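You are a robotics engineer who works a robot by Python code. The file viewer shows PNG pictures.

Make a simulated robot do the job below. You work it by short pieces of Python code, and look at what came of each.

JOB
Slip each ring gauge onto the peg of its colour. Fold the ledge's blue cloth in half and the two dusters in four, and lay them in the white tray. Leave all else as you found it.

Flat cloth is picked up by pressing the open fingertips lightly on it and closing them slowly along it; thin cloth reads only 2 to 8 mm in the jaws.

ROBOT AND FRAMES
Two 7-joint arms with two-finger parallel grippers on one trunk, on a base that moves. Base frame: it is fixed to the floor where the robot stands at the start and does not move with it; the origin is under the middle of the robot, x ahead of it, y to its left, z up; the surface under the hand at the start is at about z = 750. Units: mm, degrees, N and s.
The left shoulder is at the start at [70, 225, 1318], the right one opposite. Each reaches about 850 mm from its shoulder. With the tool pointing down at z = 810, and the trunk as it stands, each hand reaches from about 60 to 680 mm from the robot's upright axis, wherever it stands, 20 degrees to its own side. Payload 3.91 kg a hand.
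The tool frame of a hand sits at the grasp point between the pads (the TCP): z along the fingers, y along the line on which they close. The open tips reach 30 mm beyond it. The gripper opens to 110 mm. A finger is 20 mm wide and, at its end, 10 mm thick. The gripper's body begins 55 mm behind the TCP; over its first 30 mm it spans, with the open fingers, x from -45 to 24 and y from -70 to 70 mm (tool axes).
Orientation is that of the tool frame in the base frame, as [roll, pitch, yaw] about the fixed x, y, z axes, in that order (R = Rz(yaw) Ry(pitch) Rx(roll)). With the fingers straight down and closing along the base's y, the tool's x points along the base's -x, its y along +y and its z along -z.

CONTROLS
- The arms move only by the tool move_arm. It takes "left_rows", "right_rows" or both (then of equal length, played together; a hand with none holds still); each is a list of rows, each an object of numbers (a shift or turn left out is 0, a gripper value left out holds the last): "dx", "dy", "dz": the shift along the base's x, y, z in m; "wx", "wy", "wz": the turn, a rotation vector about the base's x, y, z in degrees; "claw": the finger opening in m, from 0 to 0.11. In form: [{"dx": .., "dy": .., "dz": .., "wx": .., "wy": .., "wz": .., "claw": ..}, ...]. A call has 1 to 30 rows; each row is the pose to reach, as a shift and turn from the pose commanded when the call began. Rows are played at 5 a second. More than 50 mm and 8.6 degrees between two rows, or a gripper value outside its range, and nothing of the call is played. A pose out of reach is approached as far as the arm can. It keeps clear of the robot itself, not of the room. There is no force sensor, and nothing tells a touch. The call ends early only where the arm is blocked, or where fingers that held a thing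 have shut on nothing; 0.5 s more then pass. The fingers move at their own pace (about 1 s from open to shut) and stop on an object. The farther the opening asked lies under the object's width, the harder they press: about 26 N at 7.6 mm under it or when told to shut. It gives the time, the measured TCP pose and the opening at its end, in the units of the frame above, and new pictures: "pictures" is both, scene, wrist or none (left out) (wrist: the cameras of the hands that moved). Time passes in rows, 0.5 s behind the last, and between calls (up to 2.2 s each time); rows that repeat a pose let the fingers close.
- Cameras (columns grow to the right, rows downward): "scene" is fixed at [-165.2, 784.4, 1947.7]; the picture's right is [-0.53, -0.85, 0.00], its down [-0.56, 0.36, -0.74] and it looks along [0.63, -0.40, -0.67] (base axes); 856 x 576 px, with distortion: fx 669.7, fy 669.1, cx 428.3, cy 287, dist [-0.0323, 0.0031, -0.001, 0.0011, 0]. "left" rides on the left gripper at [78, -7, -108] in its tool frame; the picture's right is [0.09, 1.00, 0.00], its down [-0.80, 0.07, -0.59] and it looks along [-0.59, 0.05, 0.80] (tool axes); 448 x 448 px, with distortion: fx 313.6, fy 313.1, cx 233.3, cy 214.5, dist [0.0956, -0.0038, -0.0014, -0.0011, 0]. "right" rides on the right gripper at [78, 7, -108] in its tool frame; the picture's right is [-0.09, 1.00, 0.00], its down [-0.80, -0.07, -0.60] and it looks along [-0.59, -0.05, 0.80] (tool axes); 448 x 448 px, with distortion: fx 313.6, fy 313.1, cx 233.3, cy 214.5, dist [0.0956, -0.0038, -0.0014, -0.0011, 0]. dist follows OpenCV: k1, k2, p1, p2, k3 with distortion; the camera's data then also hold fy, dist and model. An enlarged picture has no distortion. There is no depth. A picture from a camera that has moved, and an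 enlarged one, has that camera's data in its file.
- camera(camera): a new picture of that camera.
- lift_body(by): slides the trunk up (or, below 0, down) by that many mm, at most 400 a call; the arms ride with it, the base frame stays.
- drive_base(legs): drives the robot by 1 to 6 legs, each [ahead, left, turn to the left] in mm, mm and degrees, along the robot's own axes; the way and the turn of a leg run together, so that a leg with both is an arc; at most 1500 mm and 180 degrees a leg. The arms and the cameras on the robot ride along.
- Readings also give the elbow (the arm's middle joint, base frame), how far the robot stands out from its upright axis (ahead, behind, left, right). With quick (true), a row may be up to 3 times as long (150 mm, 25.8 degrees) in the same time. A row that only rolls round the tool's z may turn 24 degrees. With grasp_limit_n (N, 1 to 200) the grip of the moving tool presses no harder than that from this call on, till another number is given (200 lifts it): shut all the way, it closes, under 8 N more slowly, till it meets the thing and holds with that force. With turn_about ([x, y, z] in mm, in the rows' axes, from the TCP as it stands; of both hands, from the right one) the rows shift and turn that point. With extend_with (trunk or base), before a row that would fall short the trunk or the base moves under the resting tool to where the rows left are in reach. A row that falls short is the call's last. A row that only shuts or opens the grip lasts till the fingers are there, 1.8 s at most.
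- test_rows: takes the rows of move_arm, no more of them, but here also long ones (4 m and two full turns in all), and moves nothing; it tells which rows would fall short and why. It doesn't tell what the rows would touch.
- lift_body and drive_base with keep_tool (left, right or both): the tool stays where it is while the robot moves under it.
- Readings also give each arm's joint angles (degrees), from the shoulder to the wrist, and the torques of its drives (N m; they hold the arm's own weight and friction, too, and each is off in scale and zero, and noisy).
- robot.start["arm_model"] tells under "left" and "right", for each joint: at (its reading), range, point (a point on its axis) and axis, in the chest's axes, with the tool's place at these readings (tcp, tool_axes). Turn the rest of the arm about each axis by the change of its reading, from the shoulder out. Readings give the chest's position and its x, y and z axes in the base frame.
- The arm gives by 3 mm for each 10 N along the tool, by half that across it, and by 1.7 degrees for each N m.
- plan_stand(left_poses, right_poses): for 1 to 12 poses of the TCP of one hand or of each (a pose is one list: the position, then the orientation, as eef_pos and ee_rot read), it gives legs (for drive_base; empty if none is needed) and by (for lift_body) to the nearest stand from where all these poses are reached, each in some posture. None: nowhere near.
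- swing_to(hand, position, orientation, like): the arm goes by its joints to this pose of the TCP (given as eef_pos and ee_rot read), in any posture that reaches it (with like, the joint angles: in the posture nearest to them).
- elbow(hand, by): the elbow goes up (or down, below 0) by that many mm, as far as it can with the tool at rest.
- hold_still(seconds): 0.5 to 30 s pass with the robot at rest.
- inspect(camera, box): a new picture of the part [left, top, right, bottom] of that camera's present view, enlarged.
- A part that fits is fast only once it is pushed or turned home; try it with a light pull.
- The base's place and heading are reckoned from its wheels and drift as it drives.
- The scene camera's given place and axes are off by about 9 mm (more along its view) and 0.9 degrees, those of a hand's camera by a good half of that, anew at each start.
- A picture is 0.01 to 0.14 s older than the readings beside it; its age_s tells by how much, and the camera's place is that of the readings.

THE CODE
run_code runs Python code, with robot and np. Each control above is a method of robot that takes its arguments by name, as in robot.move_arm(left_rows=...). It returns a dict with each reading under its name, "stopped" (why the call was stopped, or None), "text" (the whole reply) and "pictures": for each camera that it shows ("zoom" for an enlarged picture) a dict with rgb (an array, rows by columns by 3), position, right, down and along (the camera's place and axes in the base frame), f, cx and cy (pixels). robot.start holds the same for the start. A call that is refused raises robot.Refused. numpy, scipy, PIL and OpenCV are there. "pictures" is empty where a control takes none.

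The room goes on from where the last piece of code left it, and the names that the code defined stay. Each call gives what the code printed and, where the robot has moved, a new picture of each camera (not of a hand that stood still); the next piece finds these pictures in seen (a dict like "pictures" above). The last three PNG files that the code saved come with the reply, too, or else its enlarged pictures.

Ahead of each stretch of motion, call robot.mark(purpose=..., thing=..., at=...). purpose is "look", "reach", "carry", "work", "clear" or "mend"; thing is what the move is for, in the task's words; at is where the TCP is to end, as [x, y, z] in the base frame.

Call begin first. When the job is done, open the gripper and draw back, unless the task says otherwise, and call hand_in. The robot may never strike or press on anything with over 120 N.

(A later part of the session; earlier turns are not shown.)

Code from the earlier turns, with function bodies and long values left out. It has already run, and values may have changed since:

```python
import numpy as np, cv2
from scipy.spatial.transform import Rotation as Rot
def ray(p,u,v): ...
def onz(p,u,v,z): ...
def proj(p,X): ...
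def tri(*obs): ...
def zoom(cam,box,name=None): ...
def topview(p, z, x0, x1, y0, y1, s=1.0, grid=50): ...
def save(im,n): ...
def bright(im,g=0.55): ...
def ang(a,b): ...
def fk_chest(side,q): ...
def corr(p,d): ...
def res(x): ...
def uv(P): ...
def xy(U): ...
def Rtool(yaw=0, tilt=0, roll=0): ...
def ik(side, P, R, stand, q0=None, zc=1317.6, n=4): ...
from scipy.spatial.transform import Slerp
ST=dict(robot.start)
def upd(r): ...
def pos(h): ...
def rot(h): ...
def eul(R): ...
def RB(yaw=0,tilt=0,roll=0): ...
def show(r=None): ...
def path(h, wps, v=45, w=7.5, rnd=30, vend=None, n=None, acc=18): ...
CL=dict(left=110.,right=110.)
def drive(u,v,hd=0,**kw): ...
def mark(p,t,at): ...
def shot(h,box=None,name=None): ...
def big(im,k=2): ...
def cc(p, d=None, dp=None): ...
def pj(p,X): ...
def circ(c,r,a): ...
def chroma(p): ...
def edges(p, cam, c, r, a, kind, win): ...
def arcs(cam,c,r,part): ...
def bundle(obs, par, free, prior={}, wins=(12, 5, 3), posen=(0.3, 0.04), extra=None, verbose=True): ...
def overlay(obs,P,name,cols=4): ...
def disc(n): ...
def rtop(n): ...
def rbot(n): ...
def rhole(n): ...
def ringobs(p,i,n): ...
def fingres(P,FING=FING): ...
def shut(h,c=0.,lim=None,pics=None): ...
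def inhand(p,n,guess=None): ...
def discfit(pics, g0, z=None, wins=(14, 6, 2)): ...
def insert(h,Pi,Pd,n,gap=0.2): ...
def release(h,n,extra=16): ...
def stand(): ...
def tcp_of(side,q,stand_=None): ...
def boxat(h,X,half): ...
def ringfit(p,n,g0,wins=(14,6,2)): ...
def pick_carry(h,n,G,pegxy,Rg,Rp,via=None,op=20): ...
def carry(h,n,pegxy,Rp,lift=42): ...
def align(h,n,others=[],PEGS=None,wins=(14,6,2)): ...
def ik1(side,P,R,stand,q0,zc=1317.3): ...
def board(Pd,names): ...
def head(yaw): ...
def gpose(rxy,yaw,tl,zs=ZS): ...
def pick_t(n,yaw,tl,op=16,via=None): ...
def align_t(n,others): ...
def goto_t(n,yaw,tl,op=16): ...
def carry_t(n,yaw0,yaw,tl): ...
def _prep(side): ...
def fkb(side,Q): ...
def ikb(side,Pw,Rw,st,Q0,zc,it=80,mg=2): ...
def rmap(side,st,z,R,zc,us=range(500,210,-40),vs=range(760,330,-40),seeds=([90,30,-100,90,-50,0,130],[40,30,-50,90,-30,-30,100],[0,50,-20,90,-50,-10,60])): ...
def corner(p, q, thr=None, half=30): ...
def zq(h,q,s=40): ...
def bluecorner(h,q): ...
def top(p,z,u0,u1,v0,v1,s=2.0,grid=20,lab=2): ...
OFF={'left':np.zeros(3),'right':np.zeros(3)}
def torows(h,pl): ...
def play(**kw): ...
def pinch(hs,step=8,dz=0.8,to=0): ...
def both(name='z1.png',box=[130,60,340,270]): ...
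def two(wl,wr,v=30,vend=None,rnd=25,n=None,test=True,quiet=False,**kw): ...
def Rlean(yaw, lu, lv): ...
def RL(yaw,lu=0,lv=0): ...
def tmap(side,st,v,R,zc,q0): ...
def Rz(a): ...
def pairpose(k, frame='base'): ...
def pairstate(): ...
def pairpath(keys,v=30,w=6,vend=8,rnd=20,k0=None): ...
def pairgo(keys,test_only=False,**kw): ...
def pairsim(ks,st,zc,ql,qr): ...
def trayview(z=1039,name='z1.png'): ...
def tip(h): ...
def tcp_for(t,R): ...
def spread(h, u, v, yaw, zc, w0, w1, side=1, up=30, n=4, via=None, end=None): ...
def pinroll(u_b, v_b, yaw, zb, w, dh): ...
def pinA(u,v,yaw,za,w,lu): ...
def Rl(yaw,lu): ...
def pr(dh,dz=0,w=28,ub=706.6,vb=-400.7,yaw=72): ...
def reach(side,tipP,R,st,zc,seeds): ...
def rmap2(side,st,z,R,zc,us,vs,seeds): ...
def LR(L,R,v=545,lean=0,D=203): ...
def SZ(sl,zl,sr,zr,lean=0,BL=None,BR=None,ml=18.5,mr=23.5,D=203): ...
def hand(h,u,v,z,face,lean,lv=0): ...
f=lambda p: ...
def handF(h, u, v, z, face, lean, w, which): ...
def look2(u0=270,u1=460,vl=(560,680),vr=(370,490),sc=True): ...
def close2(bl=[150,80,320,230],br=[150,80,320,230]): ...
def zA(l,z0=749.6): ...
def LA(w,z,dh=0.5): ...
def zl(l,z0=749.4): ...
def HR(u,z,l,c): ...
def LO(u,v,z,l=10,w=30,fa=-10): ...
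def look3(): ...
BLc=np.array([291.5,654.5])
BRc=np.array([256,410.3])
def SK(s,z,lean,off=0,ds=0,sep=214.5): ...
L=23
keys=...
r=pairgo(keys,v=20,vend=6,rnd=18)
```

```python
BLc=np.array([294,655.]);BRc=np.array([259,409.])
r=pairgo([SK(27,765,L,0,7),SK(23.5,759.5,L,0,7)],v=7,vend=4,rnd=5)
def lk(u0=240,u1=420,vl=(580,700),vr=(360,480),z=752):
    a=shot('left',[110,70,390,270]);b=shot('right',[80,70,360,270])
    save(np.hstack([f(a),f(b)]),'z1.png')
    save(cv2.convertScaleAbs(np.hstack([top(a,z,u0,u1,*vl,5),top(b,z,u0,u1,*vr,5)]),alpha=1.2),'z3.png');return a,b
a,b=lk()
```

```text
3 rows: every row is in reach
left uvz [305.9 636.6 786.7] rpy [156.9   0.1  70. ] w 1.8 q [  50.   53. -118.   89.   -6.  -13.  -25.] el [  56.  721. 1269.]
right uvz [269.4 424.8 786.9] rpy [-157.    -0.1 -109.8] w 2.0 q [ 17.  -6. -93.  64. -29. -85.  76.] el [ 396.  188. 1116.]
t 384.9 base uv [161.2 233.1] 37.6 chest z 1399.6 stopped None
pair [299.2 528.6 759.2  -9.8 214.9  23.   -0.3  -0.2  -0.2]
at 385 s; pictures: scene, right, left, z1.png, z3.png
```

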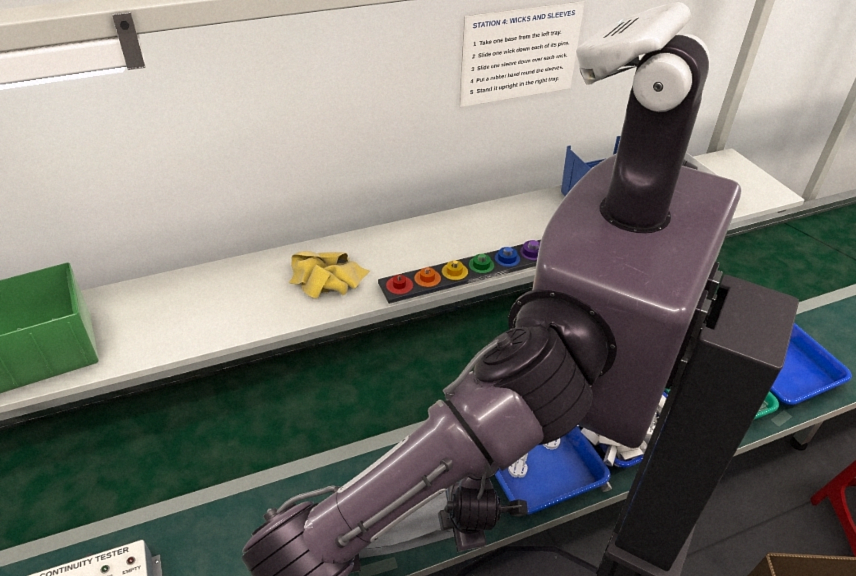

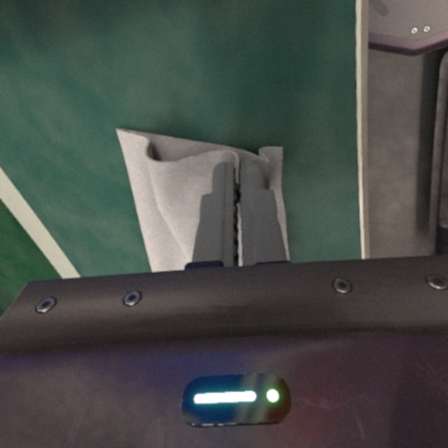

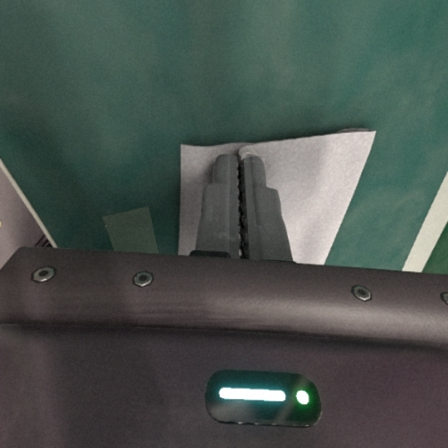

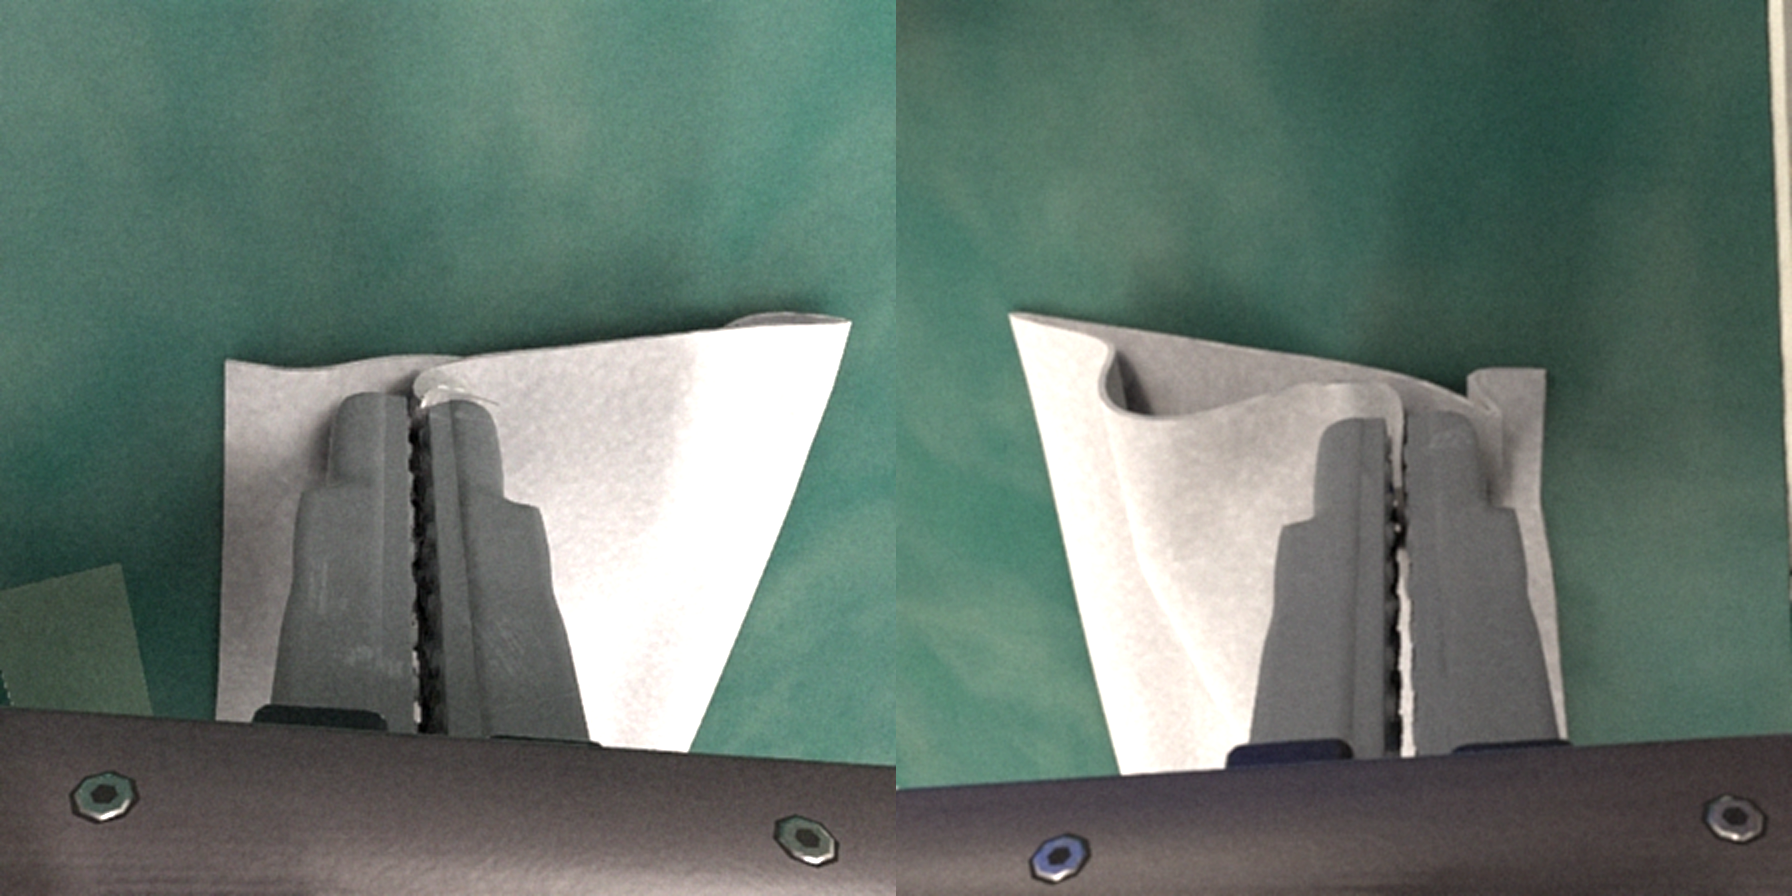

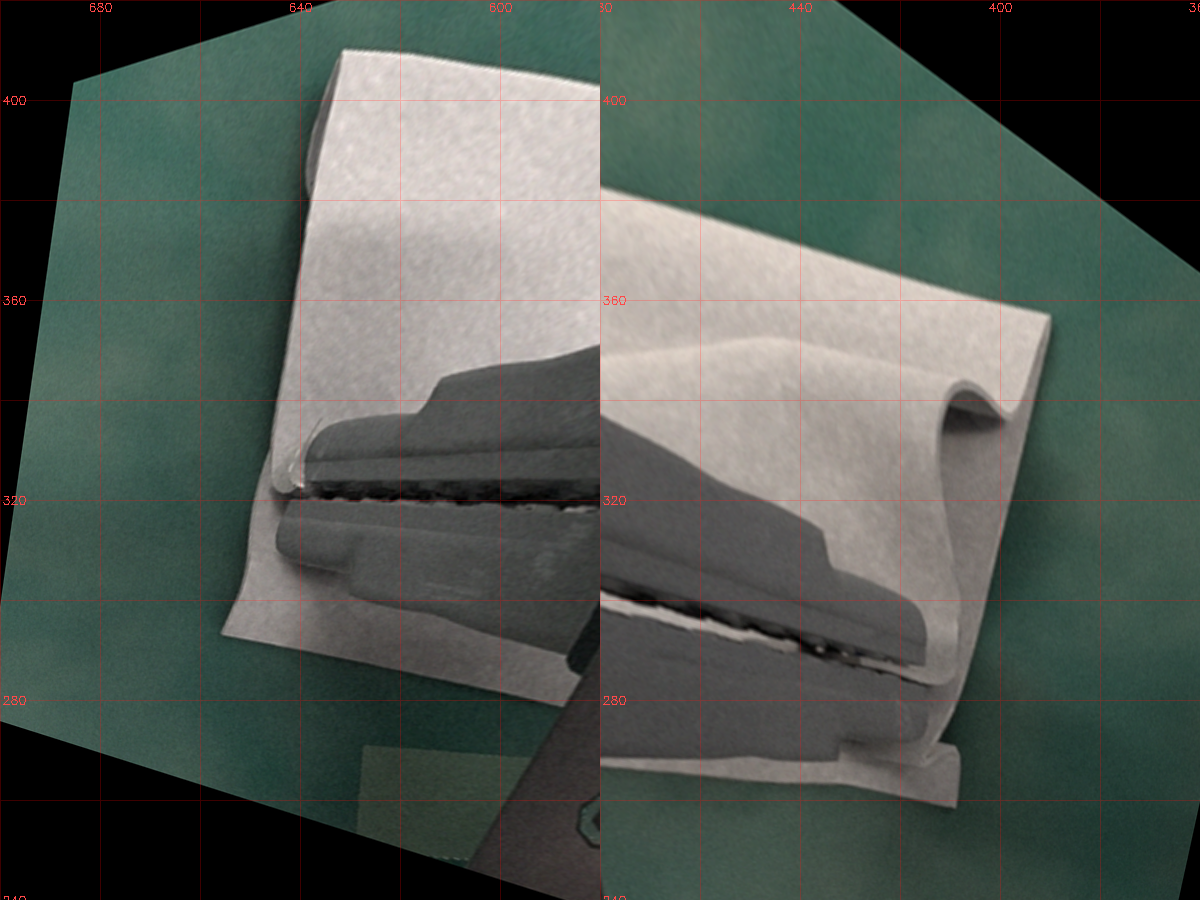

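```python
def UV(s,m,side):
    e=(BLc-BRc)/np.linalg.norm(BLc-BRc);al=np.array([e[1],-e[0]])
    return (BLc+al*s-e*m) if side=='left' else (BRc+al*s+e*m)
def release_rows(h,w=14,up=24,fw=4):
    P=pos(h).copy();R=rot(h).copy();y=R[:,1]*(1 if h=='left' else -1);z=R[:,2];w0=ST[h+'_gripper_width']
    fwd=-np.array([y[0],y[1],0])/np.linalg.norm(y[:2])
    P1=P+y*(w-w0)/2*0.85+[0,0,0.6]
    return [(P+(P1-P)*0.15,R,w),(P+(P1-P)*0.7,R,w),(P1,R,w),(P1-z*5+fwd*0.5,R,w),(P1-z*13+fwd*fw*0.5,R,w),(P1-z*up+fwd*fw,R,w)]
fa=-9.0
rl=release_rows('left');rr=release_rows('right')
EL=hand('left',*UV(22,14,'left'),790,fa,0);ER=hand('right',*UV(40,16,'right'),792,fa,0)
def ext(rows,E,w,n=3):
    P0,R0,c0=rows[-1];sl=Slerp([0,1],Rot.from_matrix(np.array([R0,E[1]])))
    return rows+[(P0+(E[0]-P0)*t+[0,0,10*t*(1-t)*2],sl(t).as_matrix(),c0+(w-c0)*min(1,t*1.5) if w!=c0 else w) for t in np.linspace(0,1,n+1)[1:]]
rl=ext(rl,EL,14,4);rr=ext(rr,ER,72,4)
t=play(left=rl,right=rr,test=True)
if 'every row' in t['text']:
    mark('clear','grey duster (let go of the corners)',EL[0])
    play(left=rl,right=rr);a,b=lk()
    s=zoom('scene',[310,470,490,576]);save(cv2.convertScaleAbs(big(s['rgb'],1.5),alpha=1.5),'z2.png')
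```

```text
10 rows: every row is in reach
left uvz [313.5 638.4 819.8] rpy [-179.7   -0.1   71.6] w 13.8 q [  61.   44. -114.   89.  -44.  -20.   -4.] el [ 120.  725. 1281.]
right uvz [301.  418.3 822. ] rpy [-180.     0.4 -108.8] w 72.0 q [  9.   9. -67.  84. -46. -74.  68.] el [ 418.  108. 1106.]
t 388.1 base uv [161.2 233.1] 37.6 chest z 1399.7 stopped None
at 388 s; pictures: scene, right, left, z1.png, z3.png, z2.png
```

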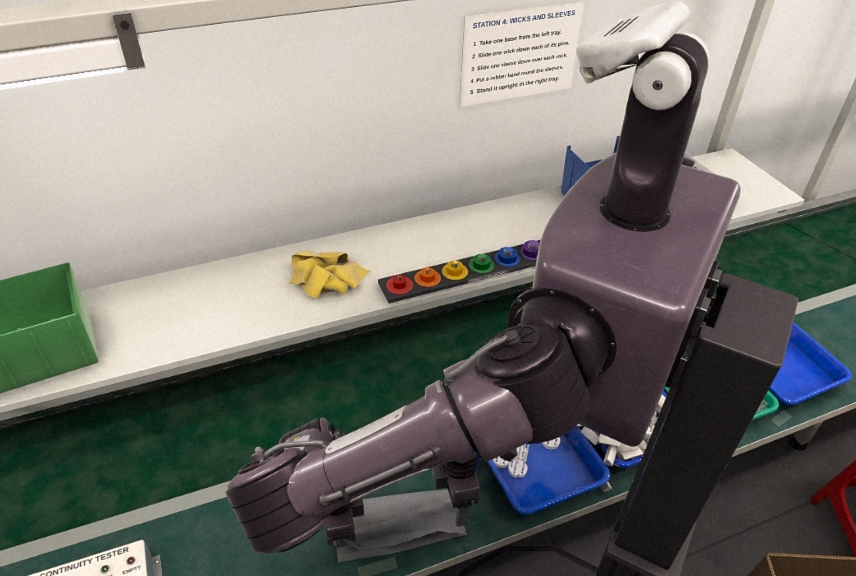

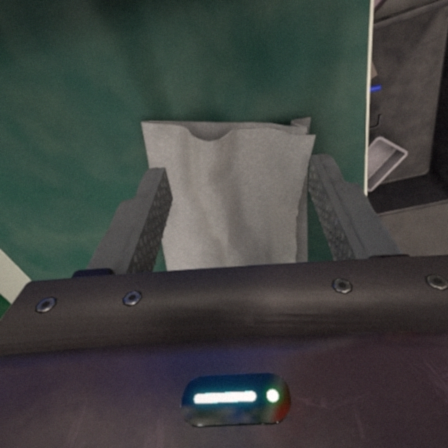

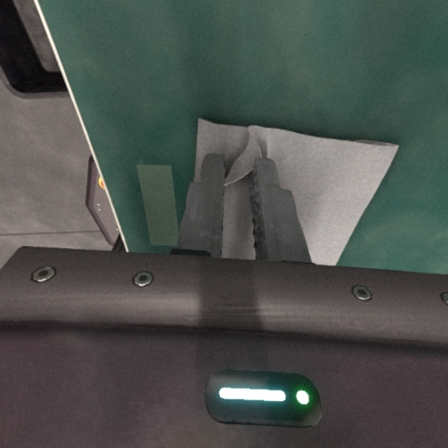

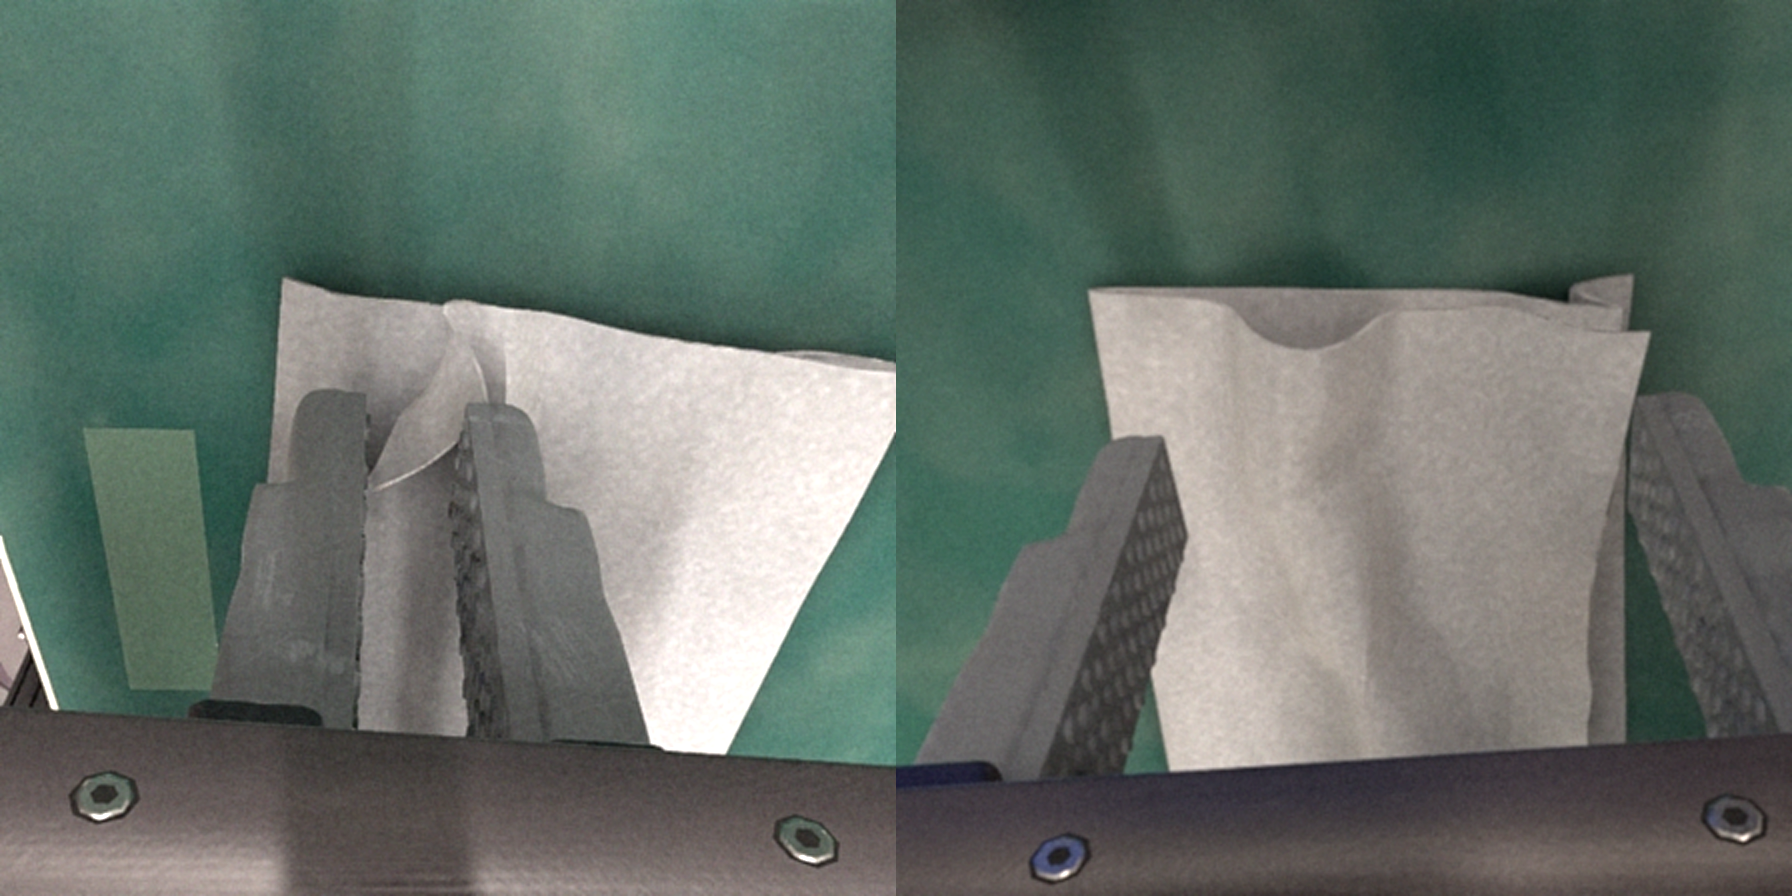

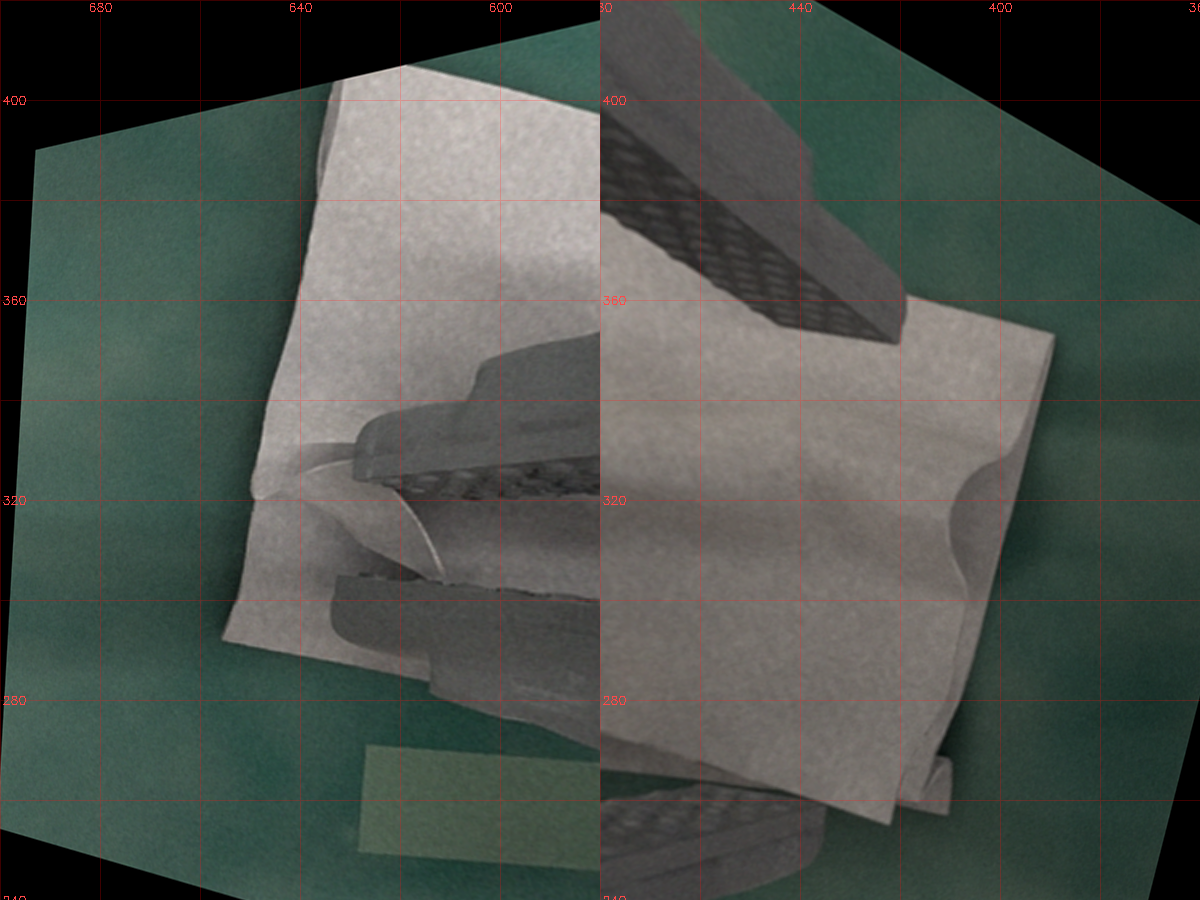

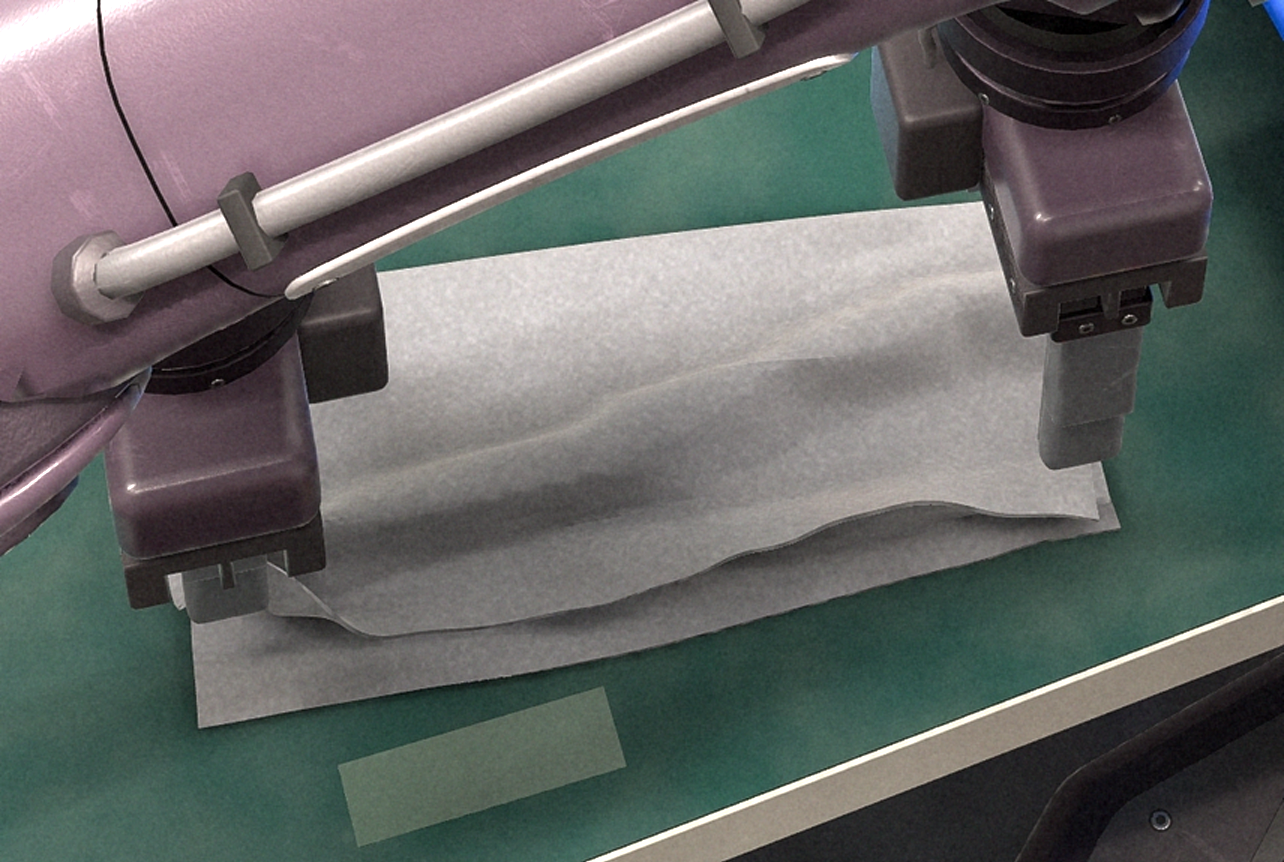

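```python
BLc=np.array([292.3,655.5]);BRc=np.array([257.5,410.])
def seq(h,keys):
    # keys: list of ((P,R,w),n rows)
    out=[];P0,R0,w0=pos(h)+OFF[h],rot(h),CL[h]
    for (P,R,w),n in keys:
        sl=Slerp([0,1],Rot.from_matrix(np.array([R0,R])))
        for t in np.linspace(0,1,n+1)[1:]: out.append((P0+(P-P0)*t,sl(t).as_matrix(),w0+(w-w0)*t))
        P0,R0,w0=P,R,w
    return out
pl=UV(71,17,'left');pr=UV(76,19,'right');pr2=UV(93,19,'right');print(pl,pr)
HL=lambda z,lean,w,p=pl:handF('left',*p,z,-9,lean,w,1)
HR=lambda p,z,lean=-12,w=72:handF('right',*p,z,-10,lean,w,1)
kl=[(HL(772,-3,14),2),(HL(756,-3,14),1),(HL(749.6,-3,14),2),(HL(749.6,-3.2,68),7),(HL(749.8,-3.0,72),1),(HL(758,-3,72),2),(HL(785,-2,72),2)]
kr=[(HR(pr,772),3),(HR(pr,757),1),(HR(pr,750.4),2),(HR(pr2,750.4),5),(HR(pr2,750.8),1),(HR(pr2,759),2),(HR(pr2,785,-4),3)]
rl=seq('left',kl);rr=seq('right',kr)
t=play(left=rl,right=rr,test=True)
if 'every row' in t['text']:
    mark('work','grey duster (smooth the first fold)',rl[-1][0])
    play(left=rl,right=rr);a,b=lk()
    s=zoom('scene',[310,470,490,576]);save(cv2.convertScaleAbs(big(s['rgb'],1.5),alpha=1.5),'z2.png')
```

```text
[360.2 628.7] [335.4 418.1]
17 rows: every row is in reach
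left uvz [326.2 633.9 816.2] rpy [-178.    -0.1   71.1] w 71.8 q [  60.   40. -112.   86.  -48.  -20.   -4.] el [ 136.  719. 1272.]
right uvz [318.5 422.3 816.3] rpy [ 175.8   -0.6 -109.8] w 72.0 q [  8.   8. -60.  82. -50. -70.  66.] el [ 412.  105. 1104.]
t 392.7 base uv [161.1 233.1] 37.6 chest z 1399.7 stopped None
at 393 s; pictures: scene, right, left, z1.png, z3.png, z2.png
```

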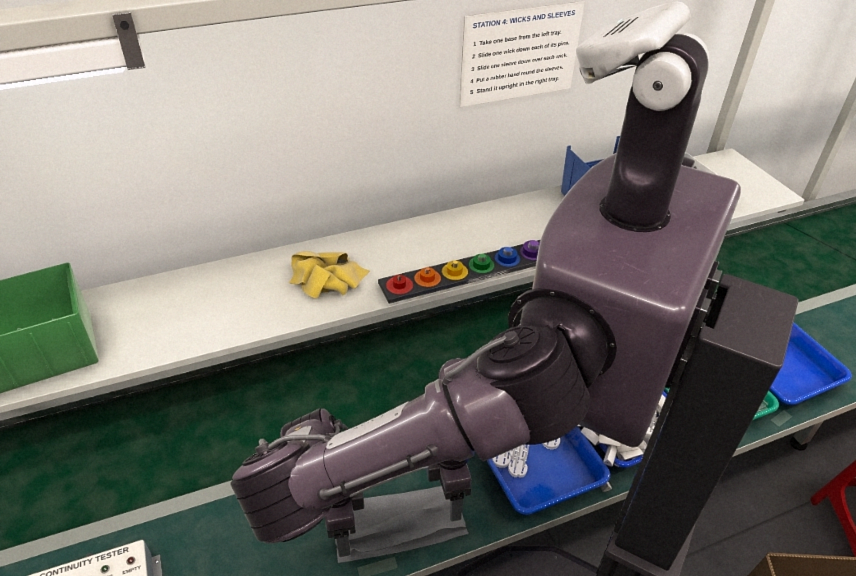

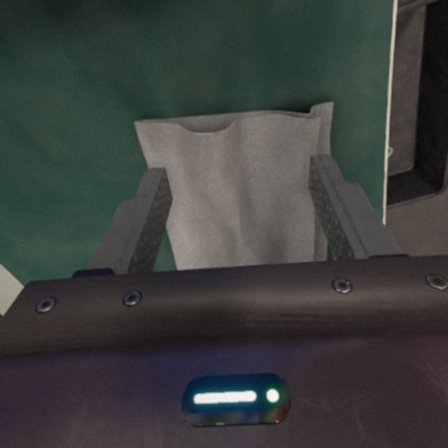

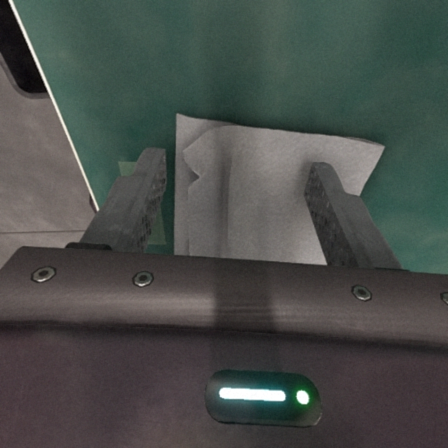

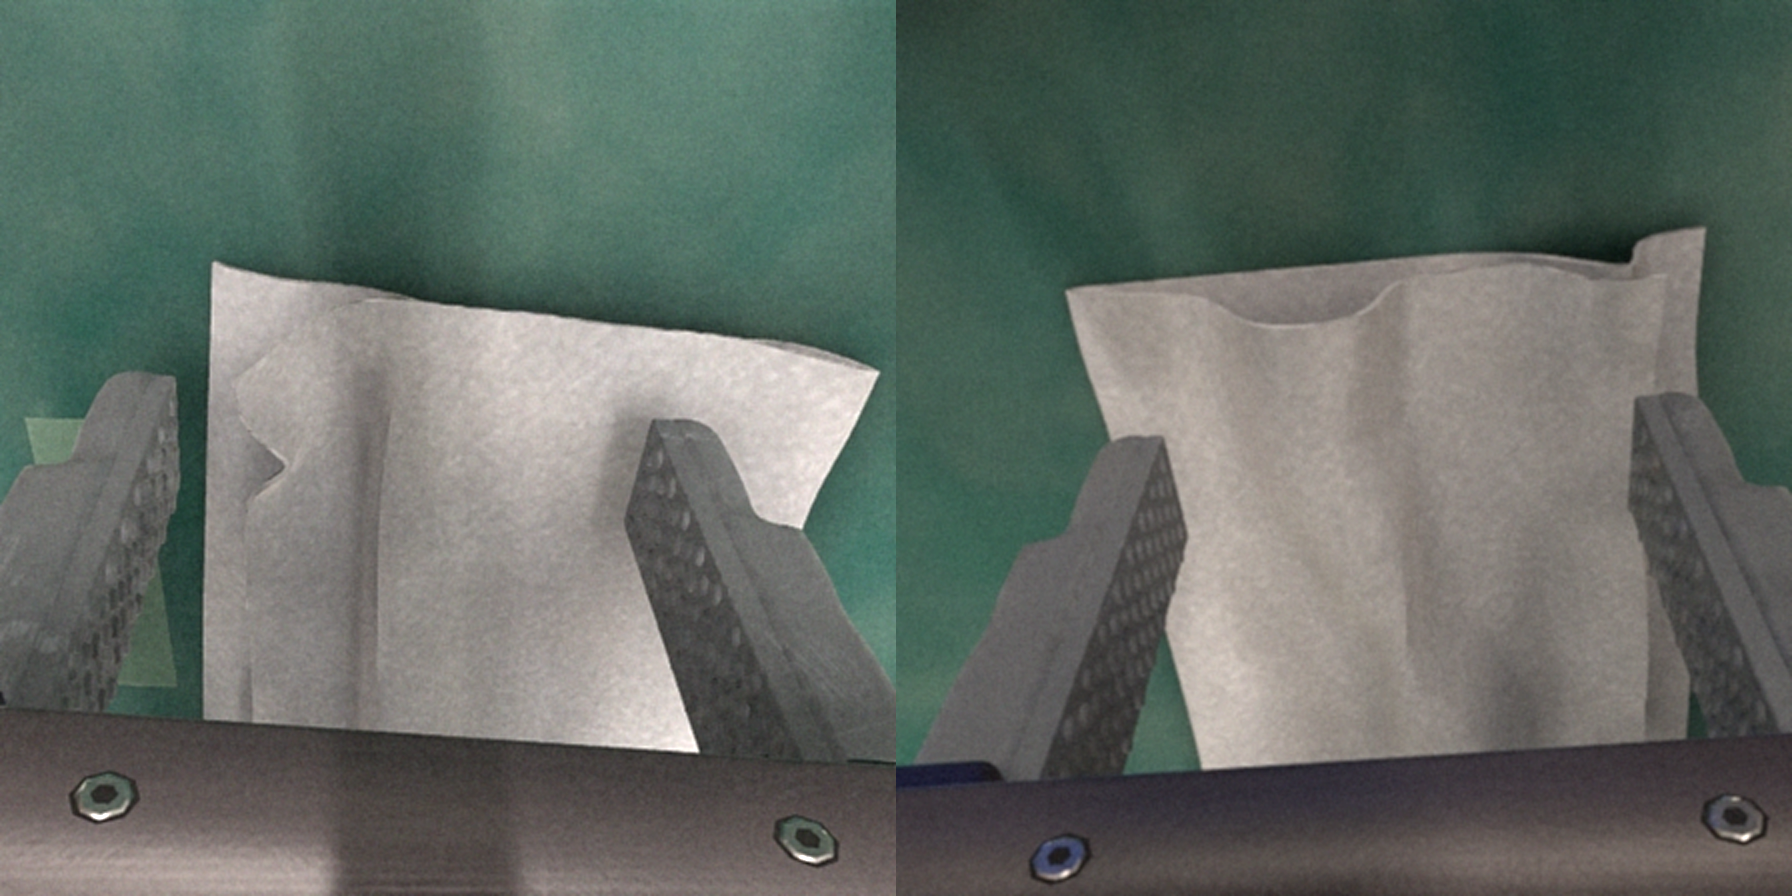

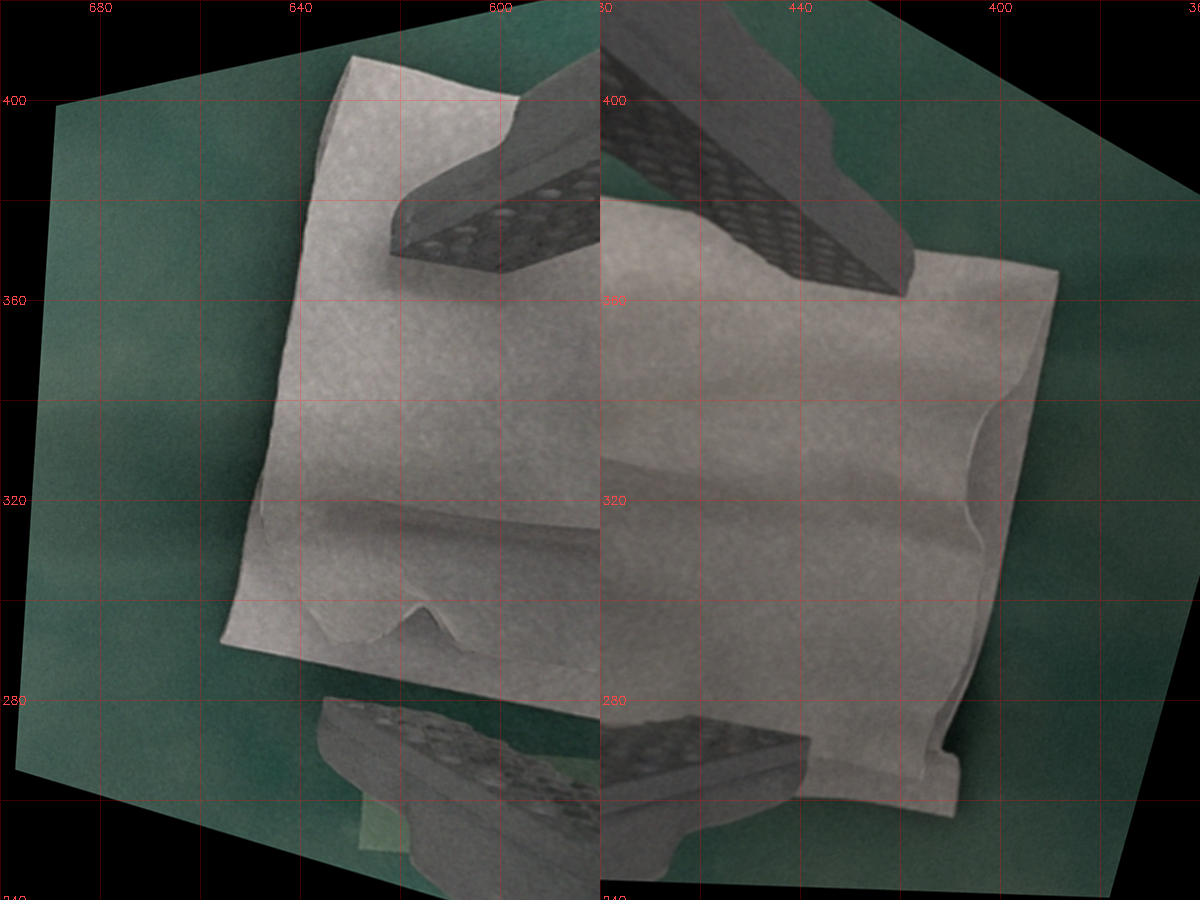

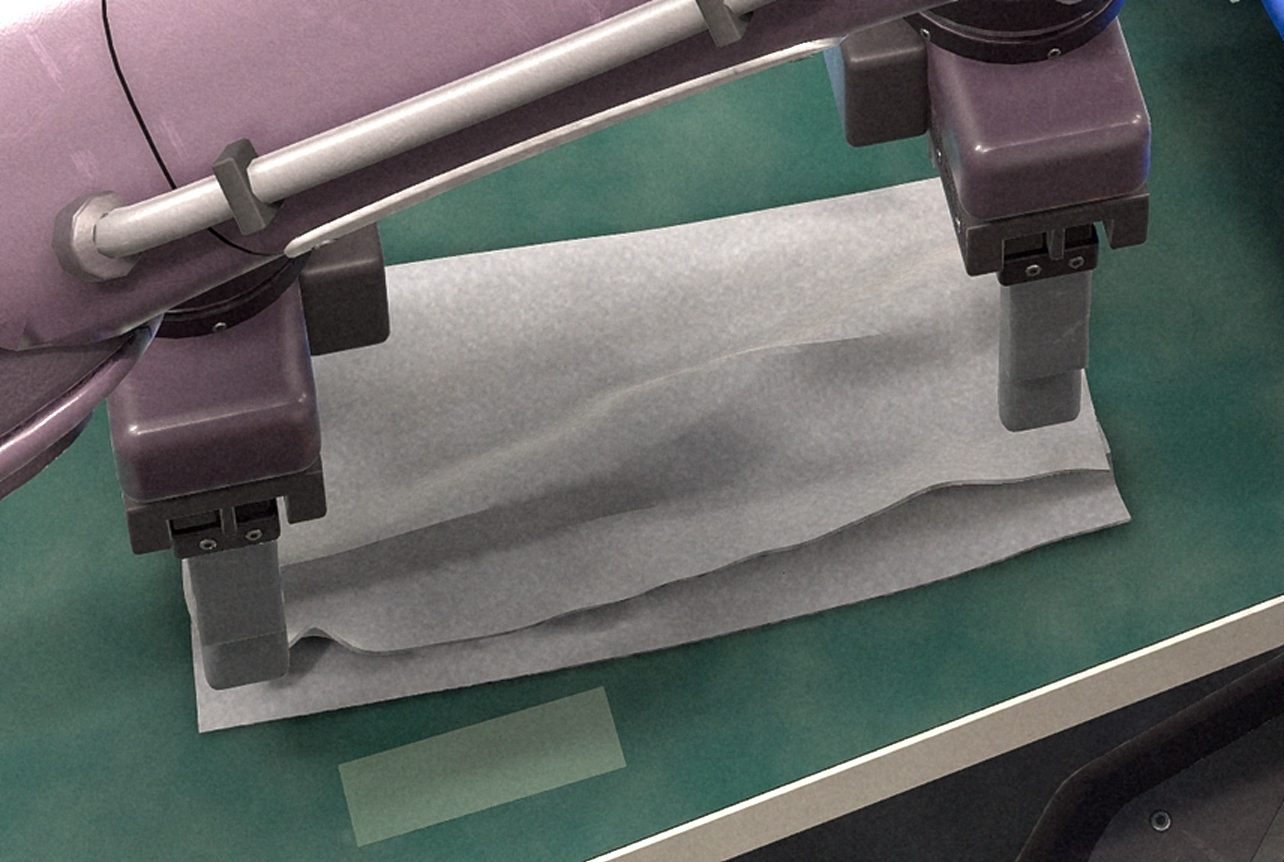

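```python
def handV(u,v,z,face,lv=0,lu=0,yaw=0):
    # closing axis along the faced frame's v; lv>0: fingers point toward +v
    R=Rz(face-9.8)@Rlean(yaw,lu,lv);return xy([u,v,z])-30*R[:,2],R
G,RG=handV(346.7,630.5,749.3,-11.5)
Pw,Rw=hand('right',440,170,930,-10,0)
wl=[(G+[0,0,32],RG,33),(G+[0,0,8],None,None),(G,None,None)]
wr=[(pos('right')+[0,0,50],None,None),(hand('right',370,330,900,-10,0)[0],Rw,50),(Pw,None,38)]
a_=path('left',wl,v=24,w=8,vend=3,rnd=12);b_=path('right',wr,v=40,rnd=40)
print(len(a_),len(b_))
t=play(left=a_,right=b_,test=True)
if 'every row' in t['text']:
    mark('reach','grey duster (left end)',G)
    play(left=a_,right=b_);OFF['left']=np.array([0,0,G[2]-pos('left')[2]]);print(tip('left'),OFF)
    a=shot('left',[120,50,350,260]);save(f(a),'z1.png')
    s=zoom('scene',[310,470,490,576]);save(cv2.convertScaleAbs(big(s['rgb'],1.5),alpha=1.5),'z2.png')
```

```text
14 11
14 rows: every row is in reach
left uvz [347.4 630.2 781.7] rpy [-179.8    0.1  158.4] w 34.8 q [ 44.  37. -92.  74. -49. -26.  69.] el [ 119.  688. 1218.]
right uvz [440.3 169.3 960.5] rpy [-179.9    0.1 -109.7] w 39.2 q [-50. -10.  16. 137. -62. -83.   1.] el [ 158.    4. 1194.]
t 396.4 base uv [161.2 233.1] 37.6 chest z 1399.5 stopped None
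[347.4 630.1 751.7] {'left': array([ 0. ,  0. , -2.4]), 'right': array([0., 0., 0.])}
at 396 s; pictures: scene, right, left, z1.png, z2.png
```

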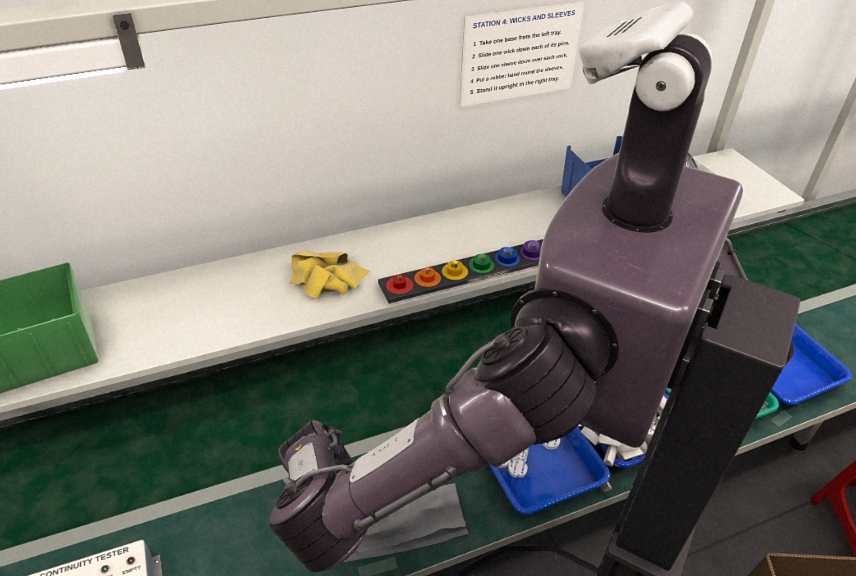

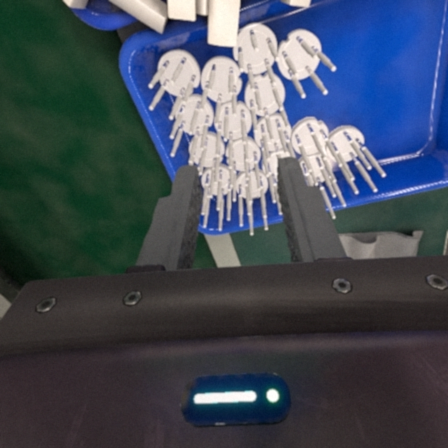

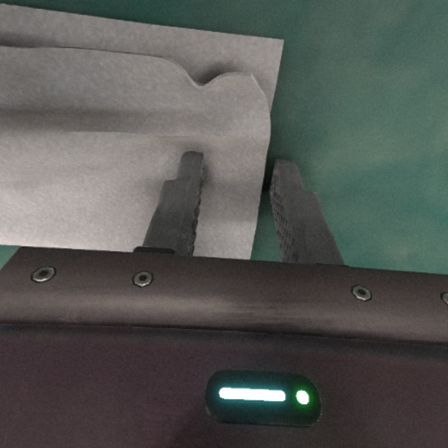

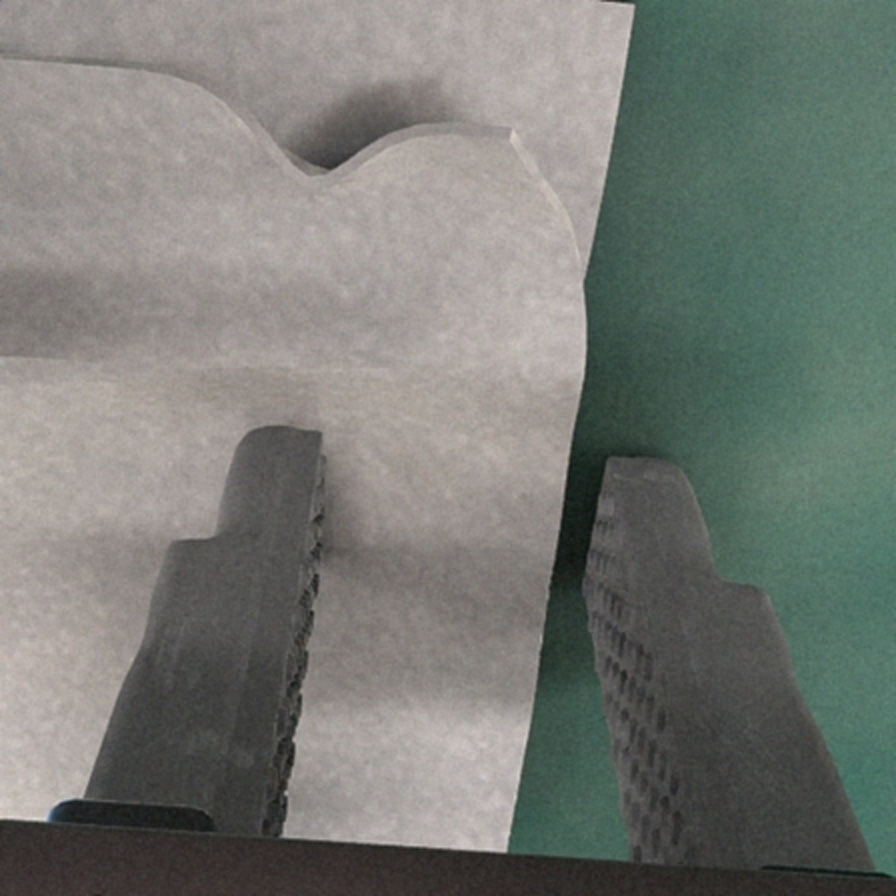

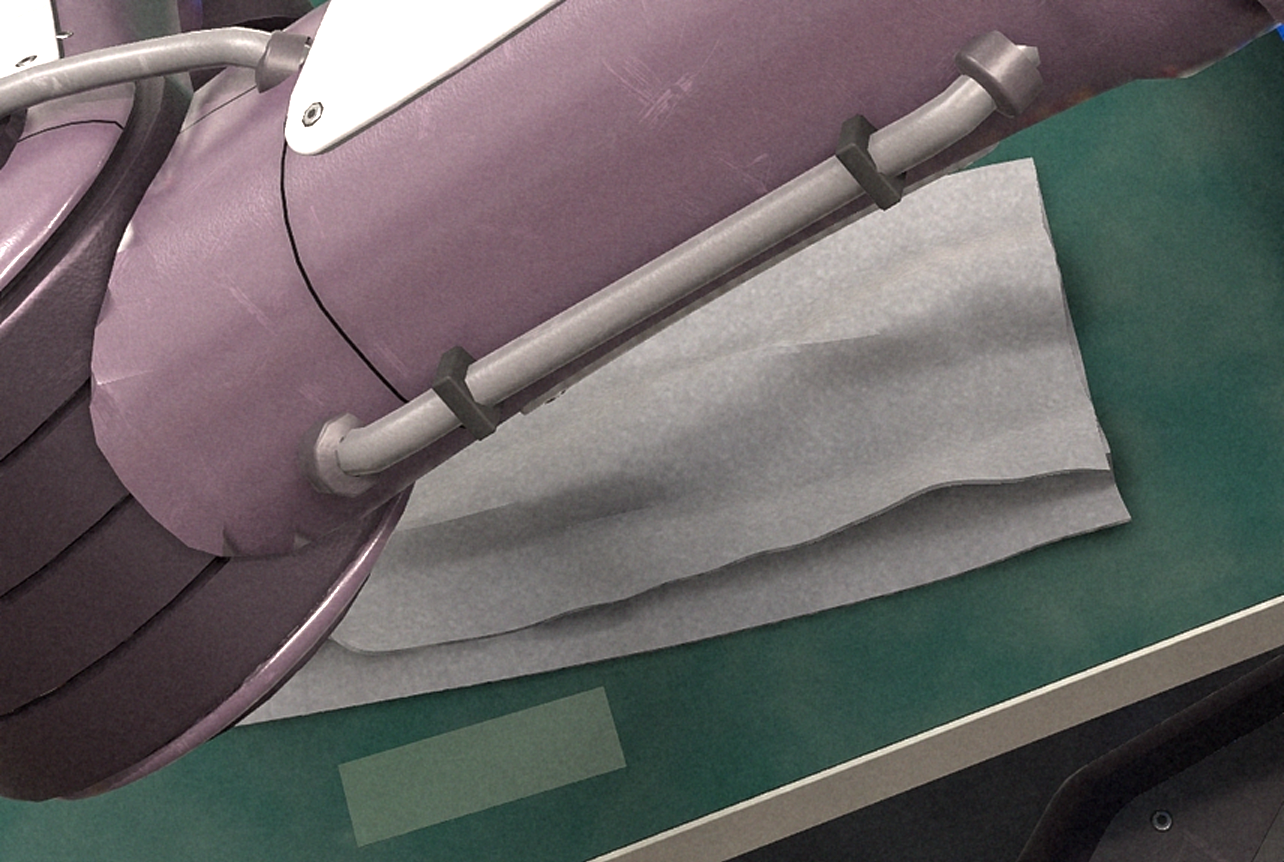

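```python
def scoop(h,sgn,lift=2.6,tilt=2.0,share=0.7,steps=None):
    # sgn: +1 if the outer finger is the one on the tool's +y. The inner finger travels only (1-share)/2 of the opening
    P=pos(h)+OFF[h];R=rot(h);y=R[:,1]*sgn;w0=CL[h];tp=P+30*R[:,2]
    ax=np.cross(y,R[:,2]);rows=[]
    ws=steps or list(np.linspace(w0,0,int(round(w0/5.5))+1)[1:])
    for i,w in enumerate(ws):
        fr=(w0-w)/w0;R2=Rot.from_rotvec(ax*np.radians(tilt)).as_matrix()@R
        T=tp-y*share*(w0-max(w,3))/2+[0,0,lift*fr**2]
        rows.append((T-30*R2[:,2],R2,float(w)))
    rows.append((rows[-1][0]+[0,0,0.6],R2,0.));rows.append((rows[-1][0]+[0,0,0.6],R2,0.))
    return rows
print(uv(rot('left')[:,1]))
rows=scoop('left',np.sign(uv(rot('left')[:,1])[1]))
print([ (np.round(uv(p+30*R[:,2]),1),np.round(uv(R[:,1]),3),w) for p,R,w in rows])
```

```text
[ 0.2  1.  -0. ]
[(array([347. , 628.2, 749.4]), array([ 0.2,  1. , -0. ]), 27.5), (array([346.6, 626.3, 749.6]), array([ 0.2,  1. , -0. ]), 22.0), (array([346.2, 624.5, 750. ]), array([ 0.2,  1. , -0. ]), 16.5), (array([345.9, 622.6, 750.5]), array([ 0.2,  1. , -0. ]), 11.0), (array([345.5, 620.7, 751.1]), array([ 0.2,  1. , -0. ]), 5.5), (array([345.3, 619.8, 751.9]), array([ 0.2,  1. , -0. ]), 0.0), (array([345.3, 619.8, 752.5]), array([ 0.2,  1. , -0. ]), 0.0), (array([345.3, 619.8, 753.1]), array([ 0.2,  1. , -0. ]), 0.0)]
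at 396 s; pictures: none, as the robot has not moved
```

```python
mark('work','grey duster (pinch left end)',rows[-1][0])
play(left=rows);print(tip('left'))
a=shot('left',[120,30,350,260]);save(f(a),'z1.png')
```

```text
left uvz [344.9 621.  783.6] rpy [-177.8    0.1  158.6] w 8.2 q [ 43.  37. -91.  75. -50. -24.  69.] el [ 116.  689. 1217.]
right uvz [440.3 169.5 960.6] rpy [-179.9    0.1 -109.8] w 39.2 q [-50. -11.  16. 138. -62. -83.   1.] el [ 158.    4. 1194.]
t 398.5 base uv [161.2 233.1] 37.6 chest z 1399.4 stopped None
[344.8 619.8 753.6]
at 398 s; pictures: scene, left, z1.png
```

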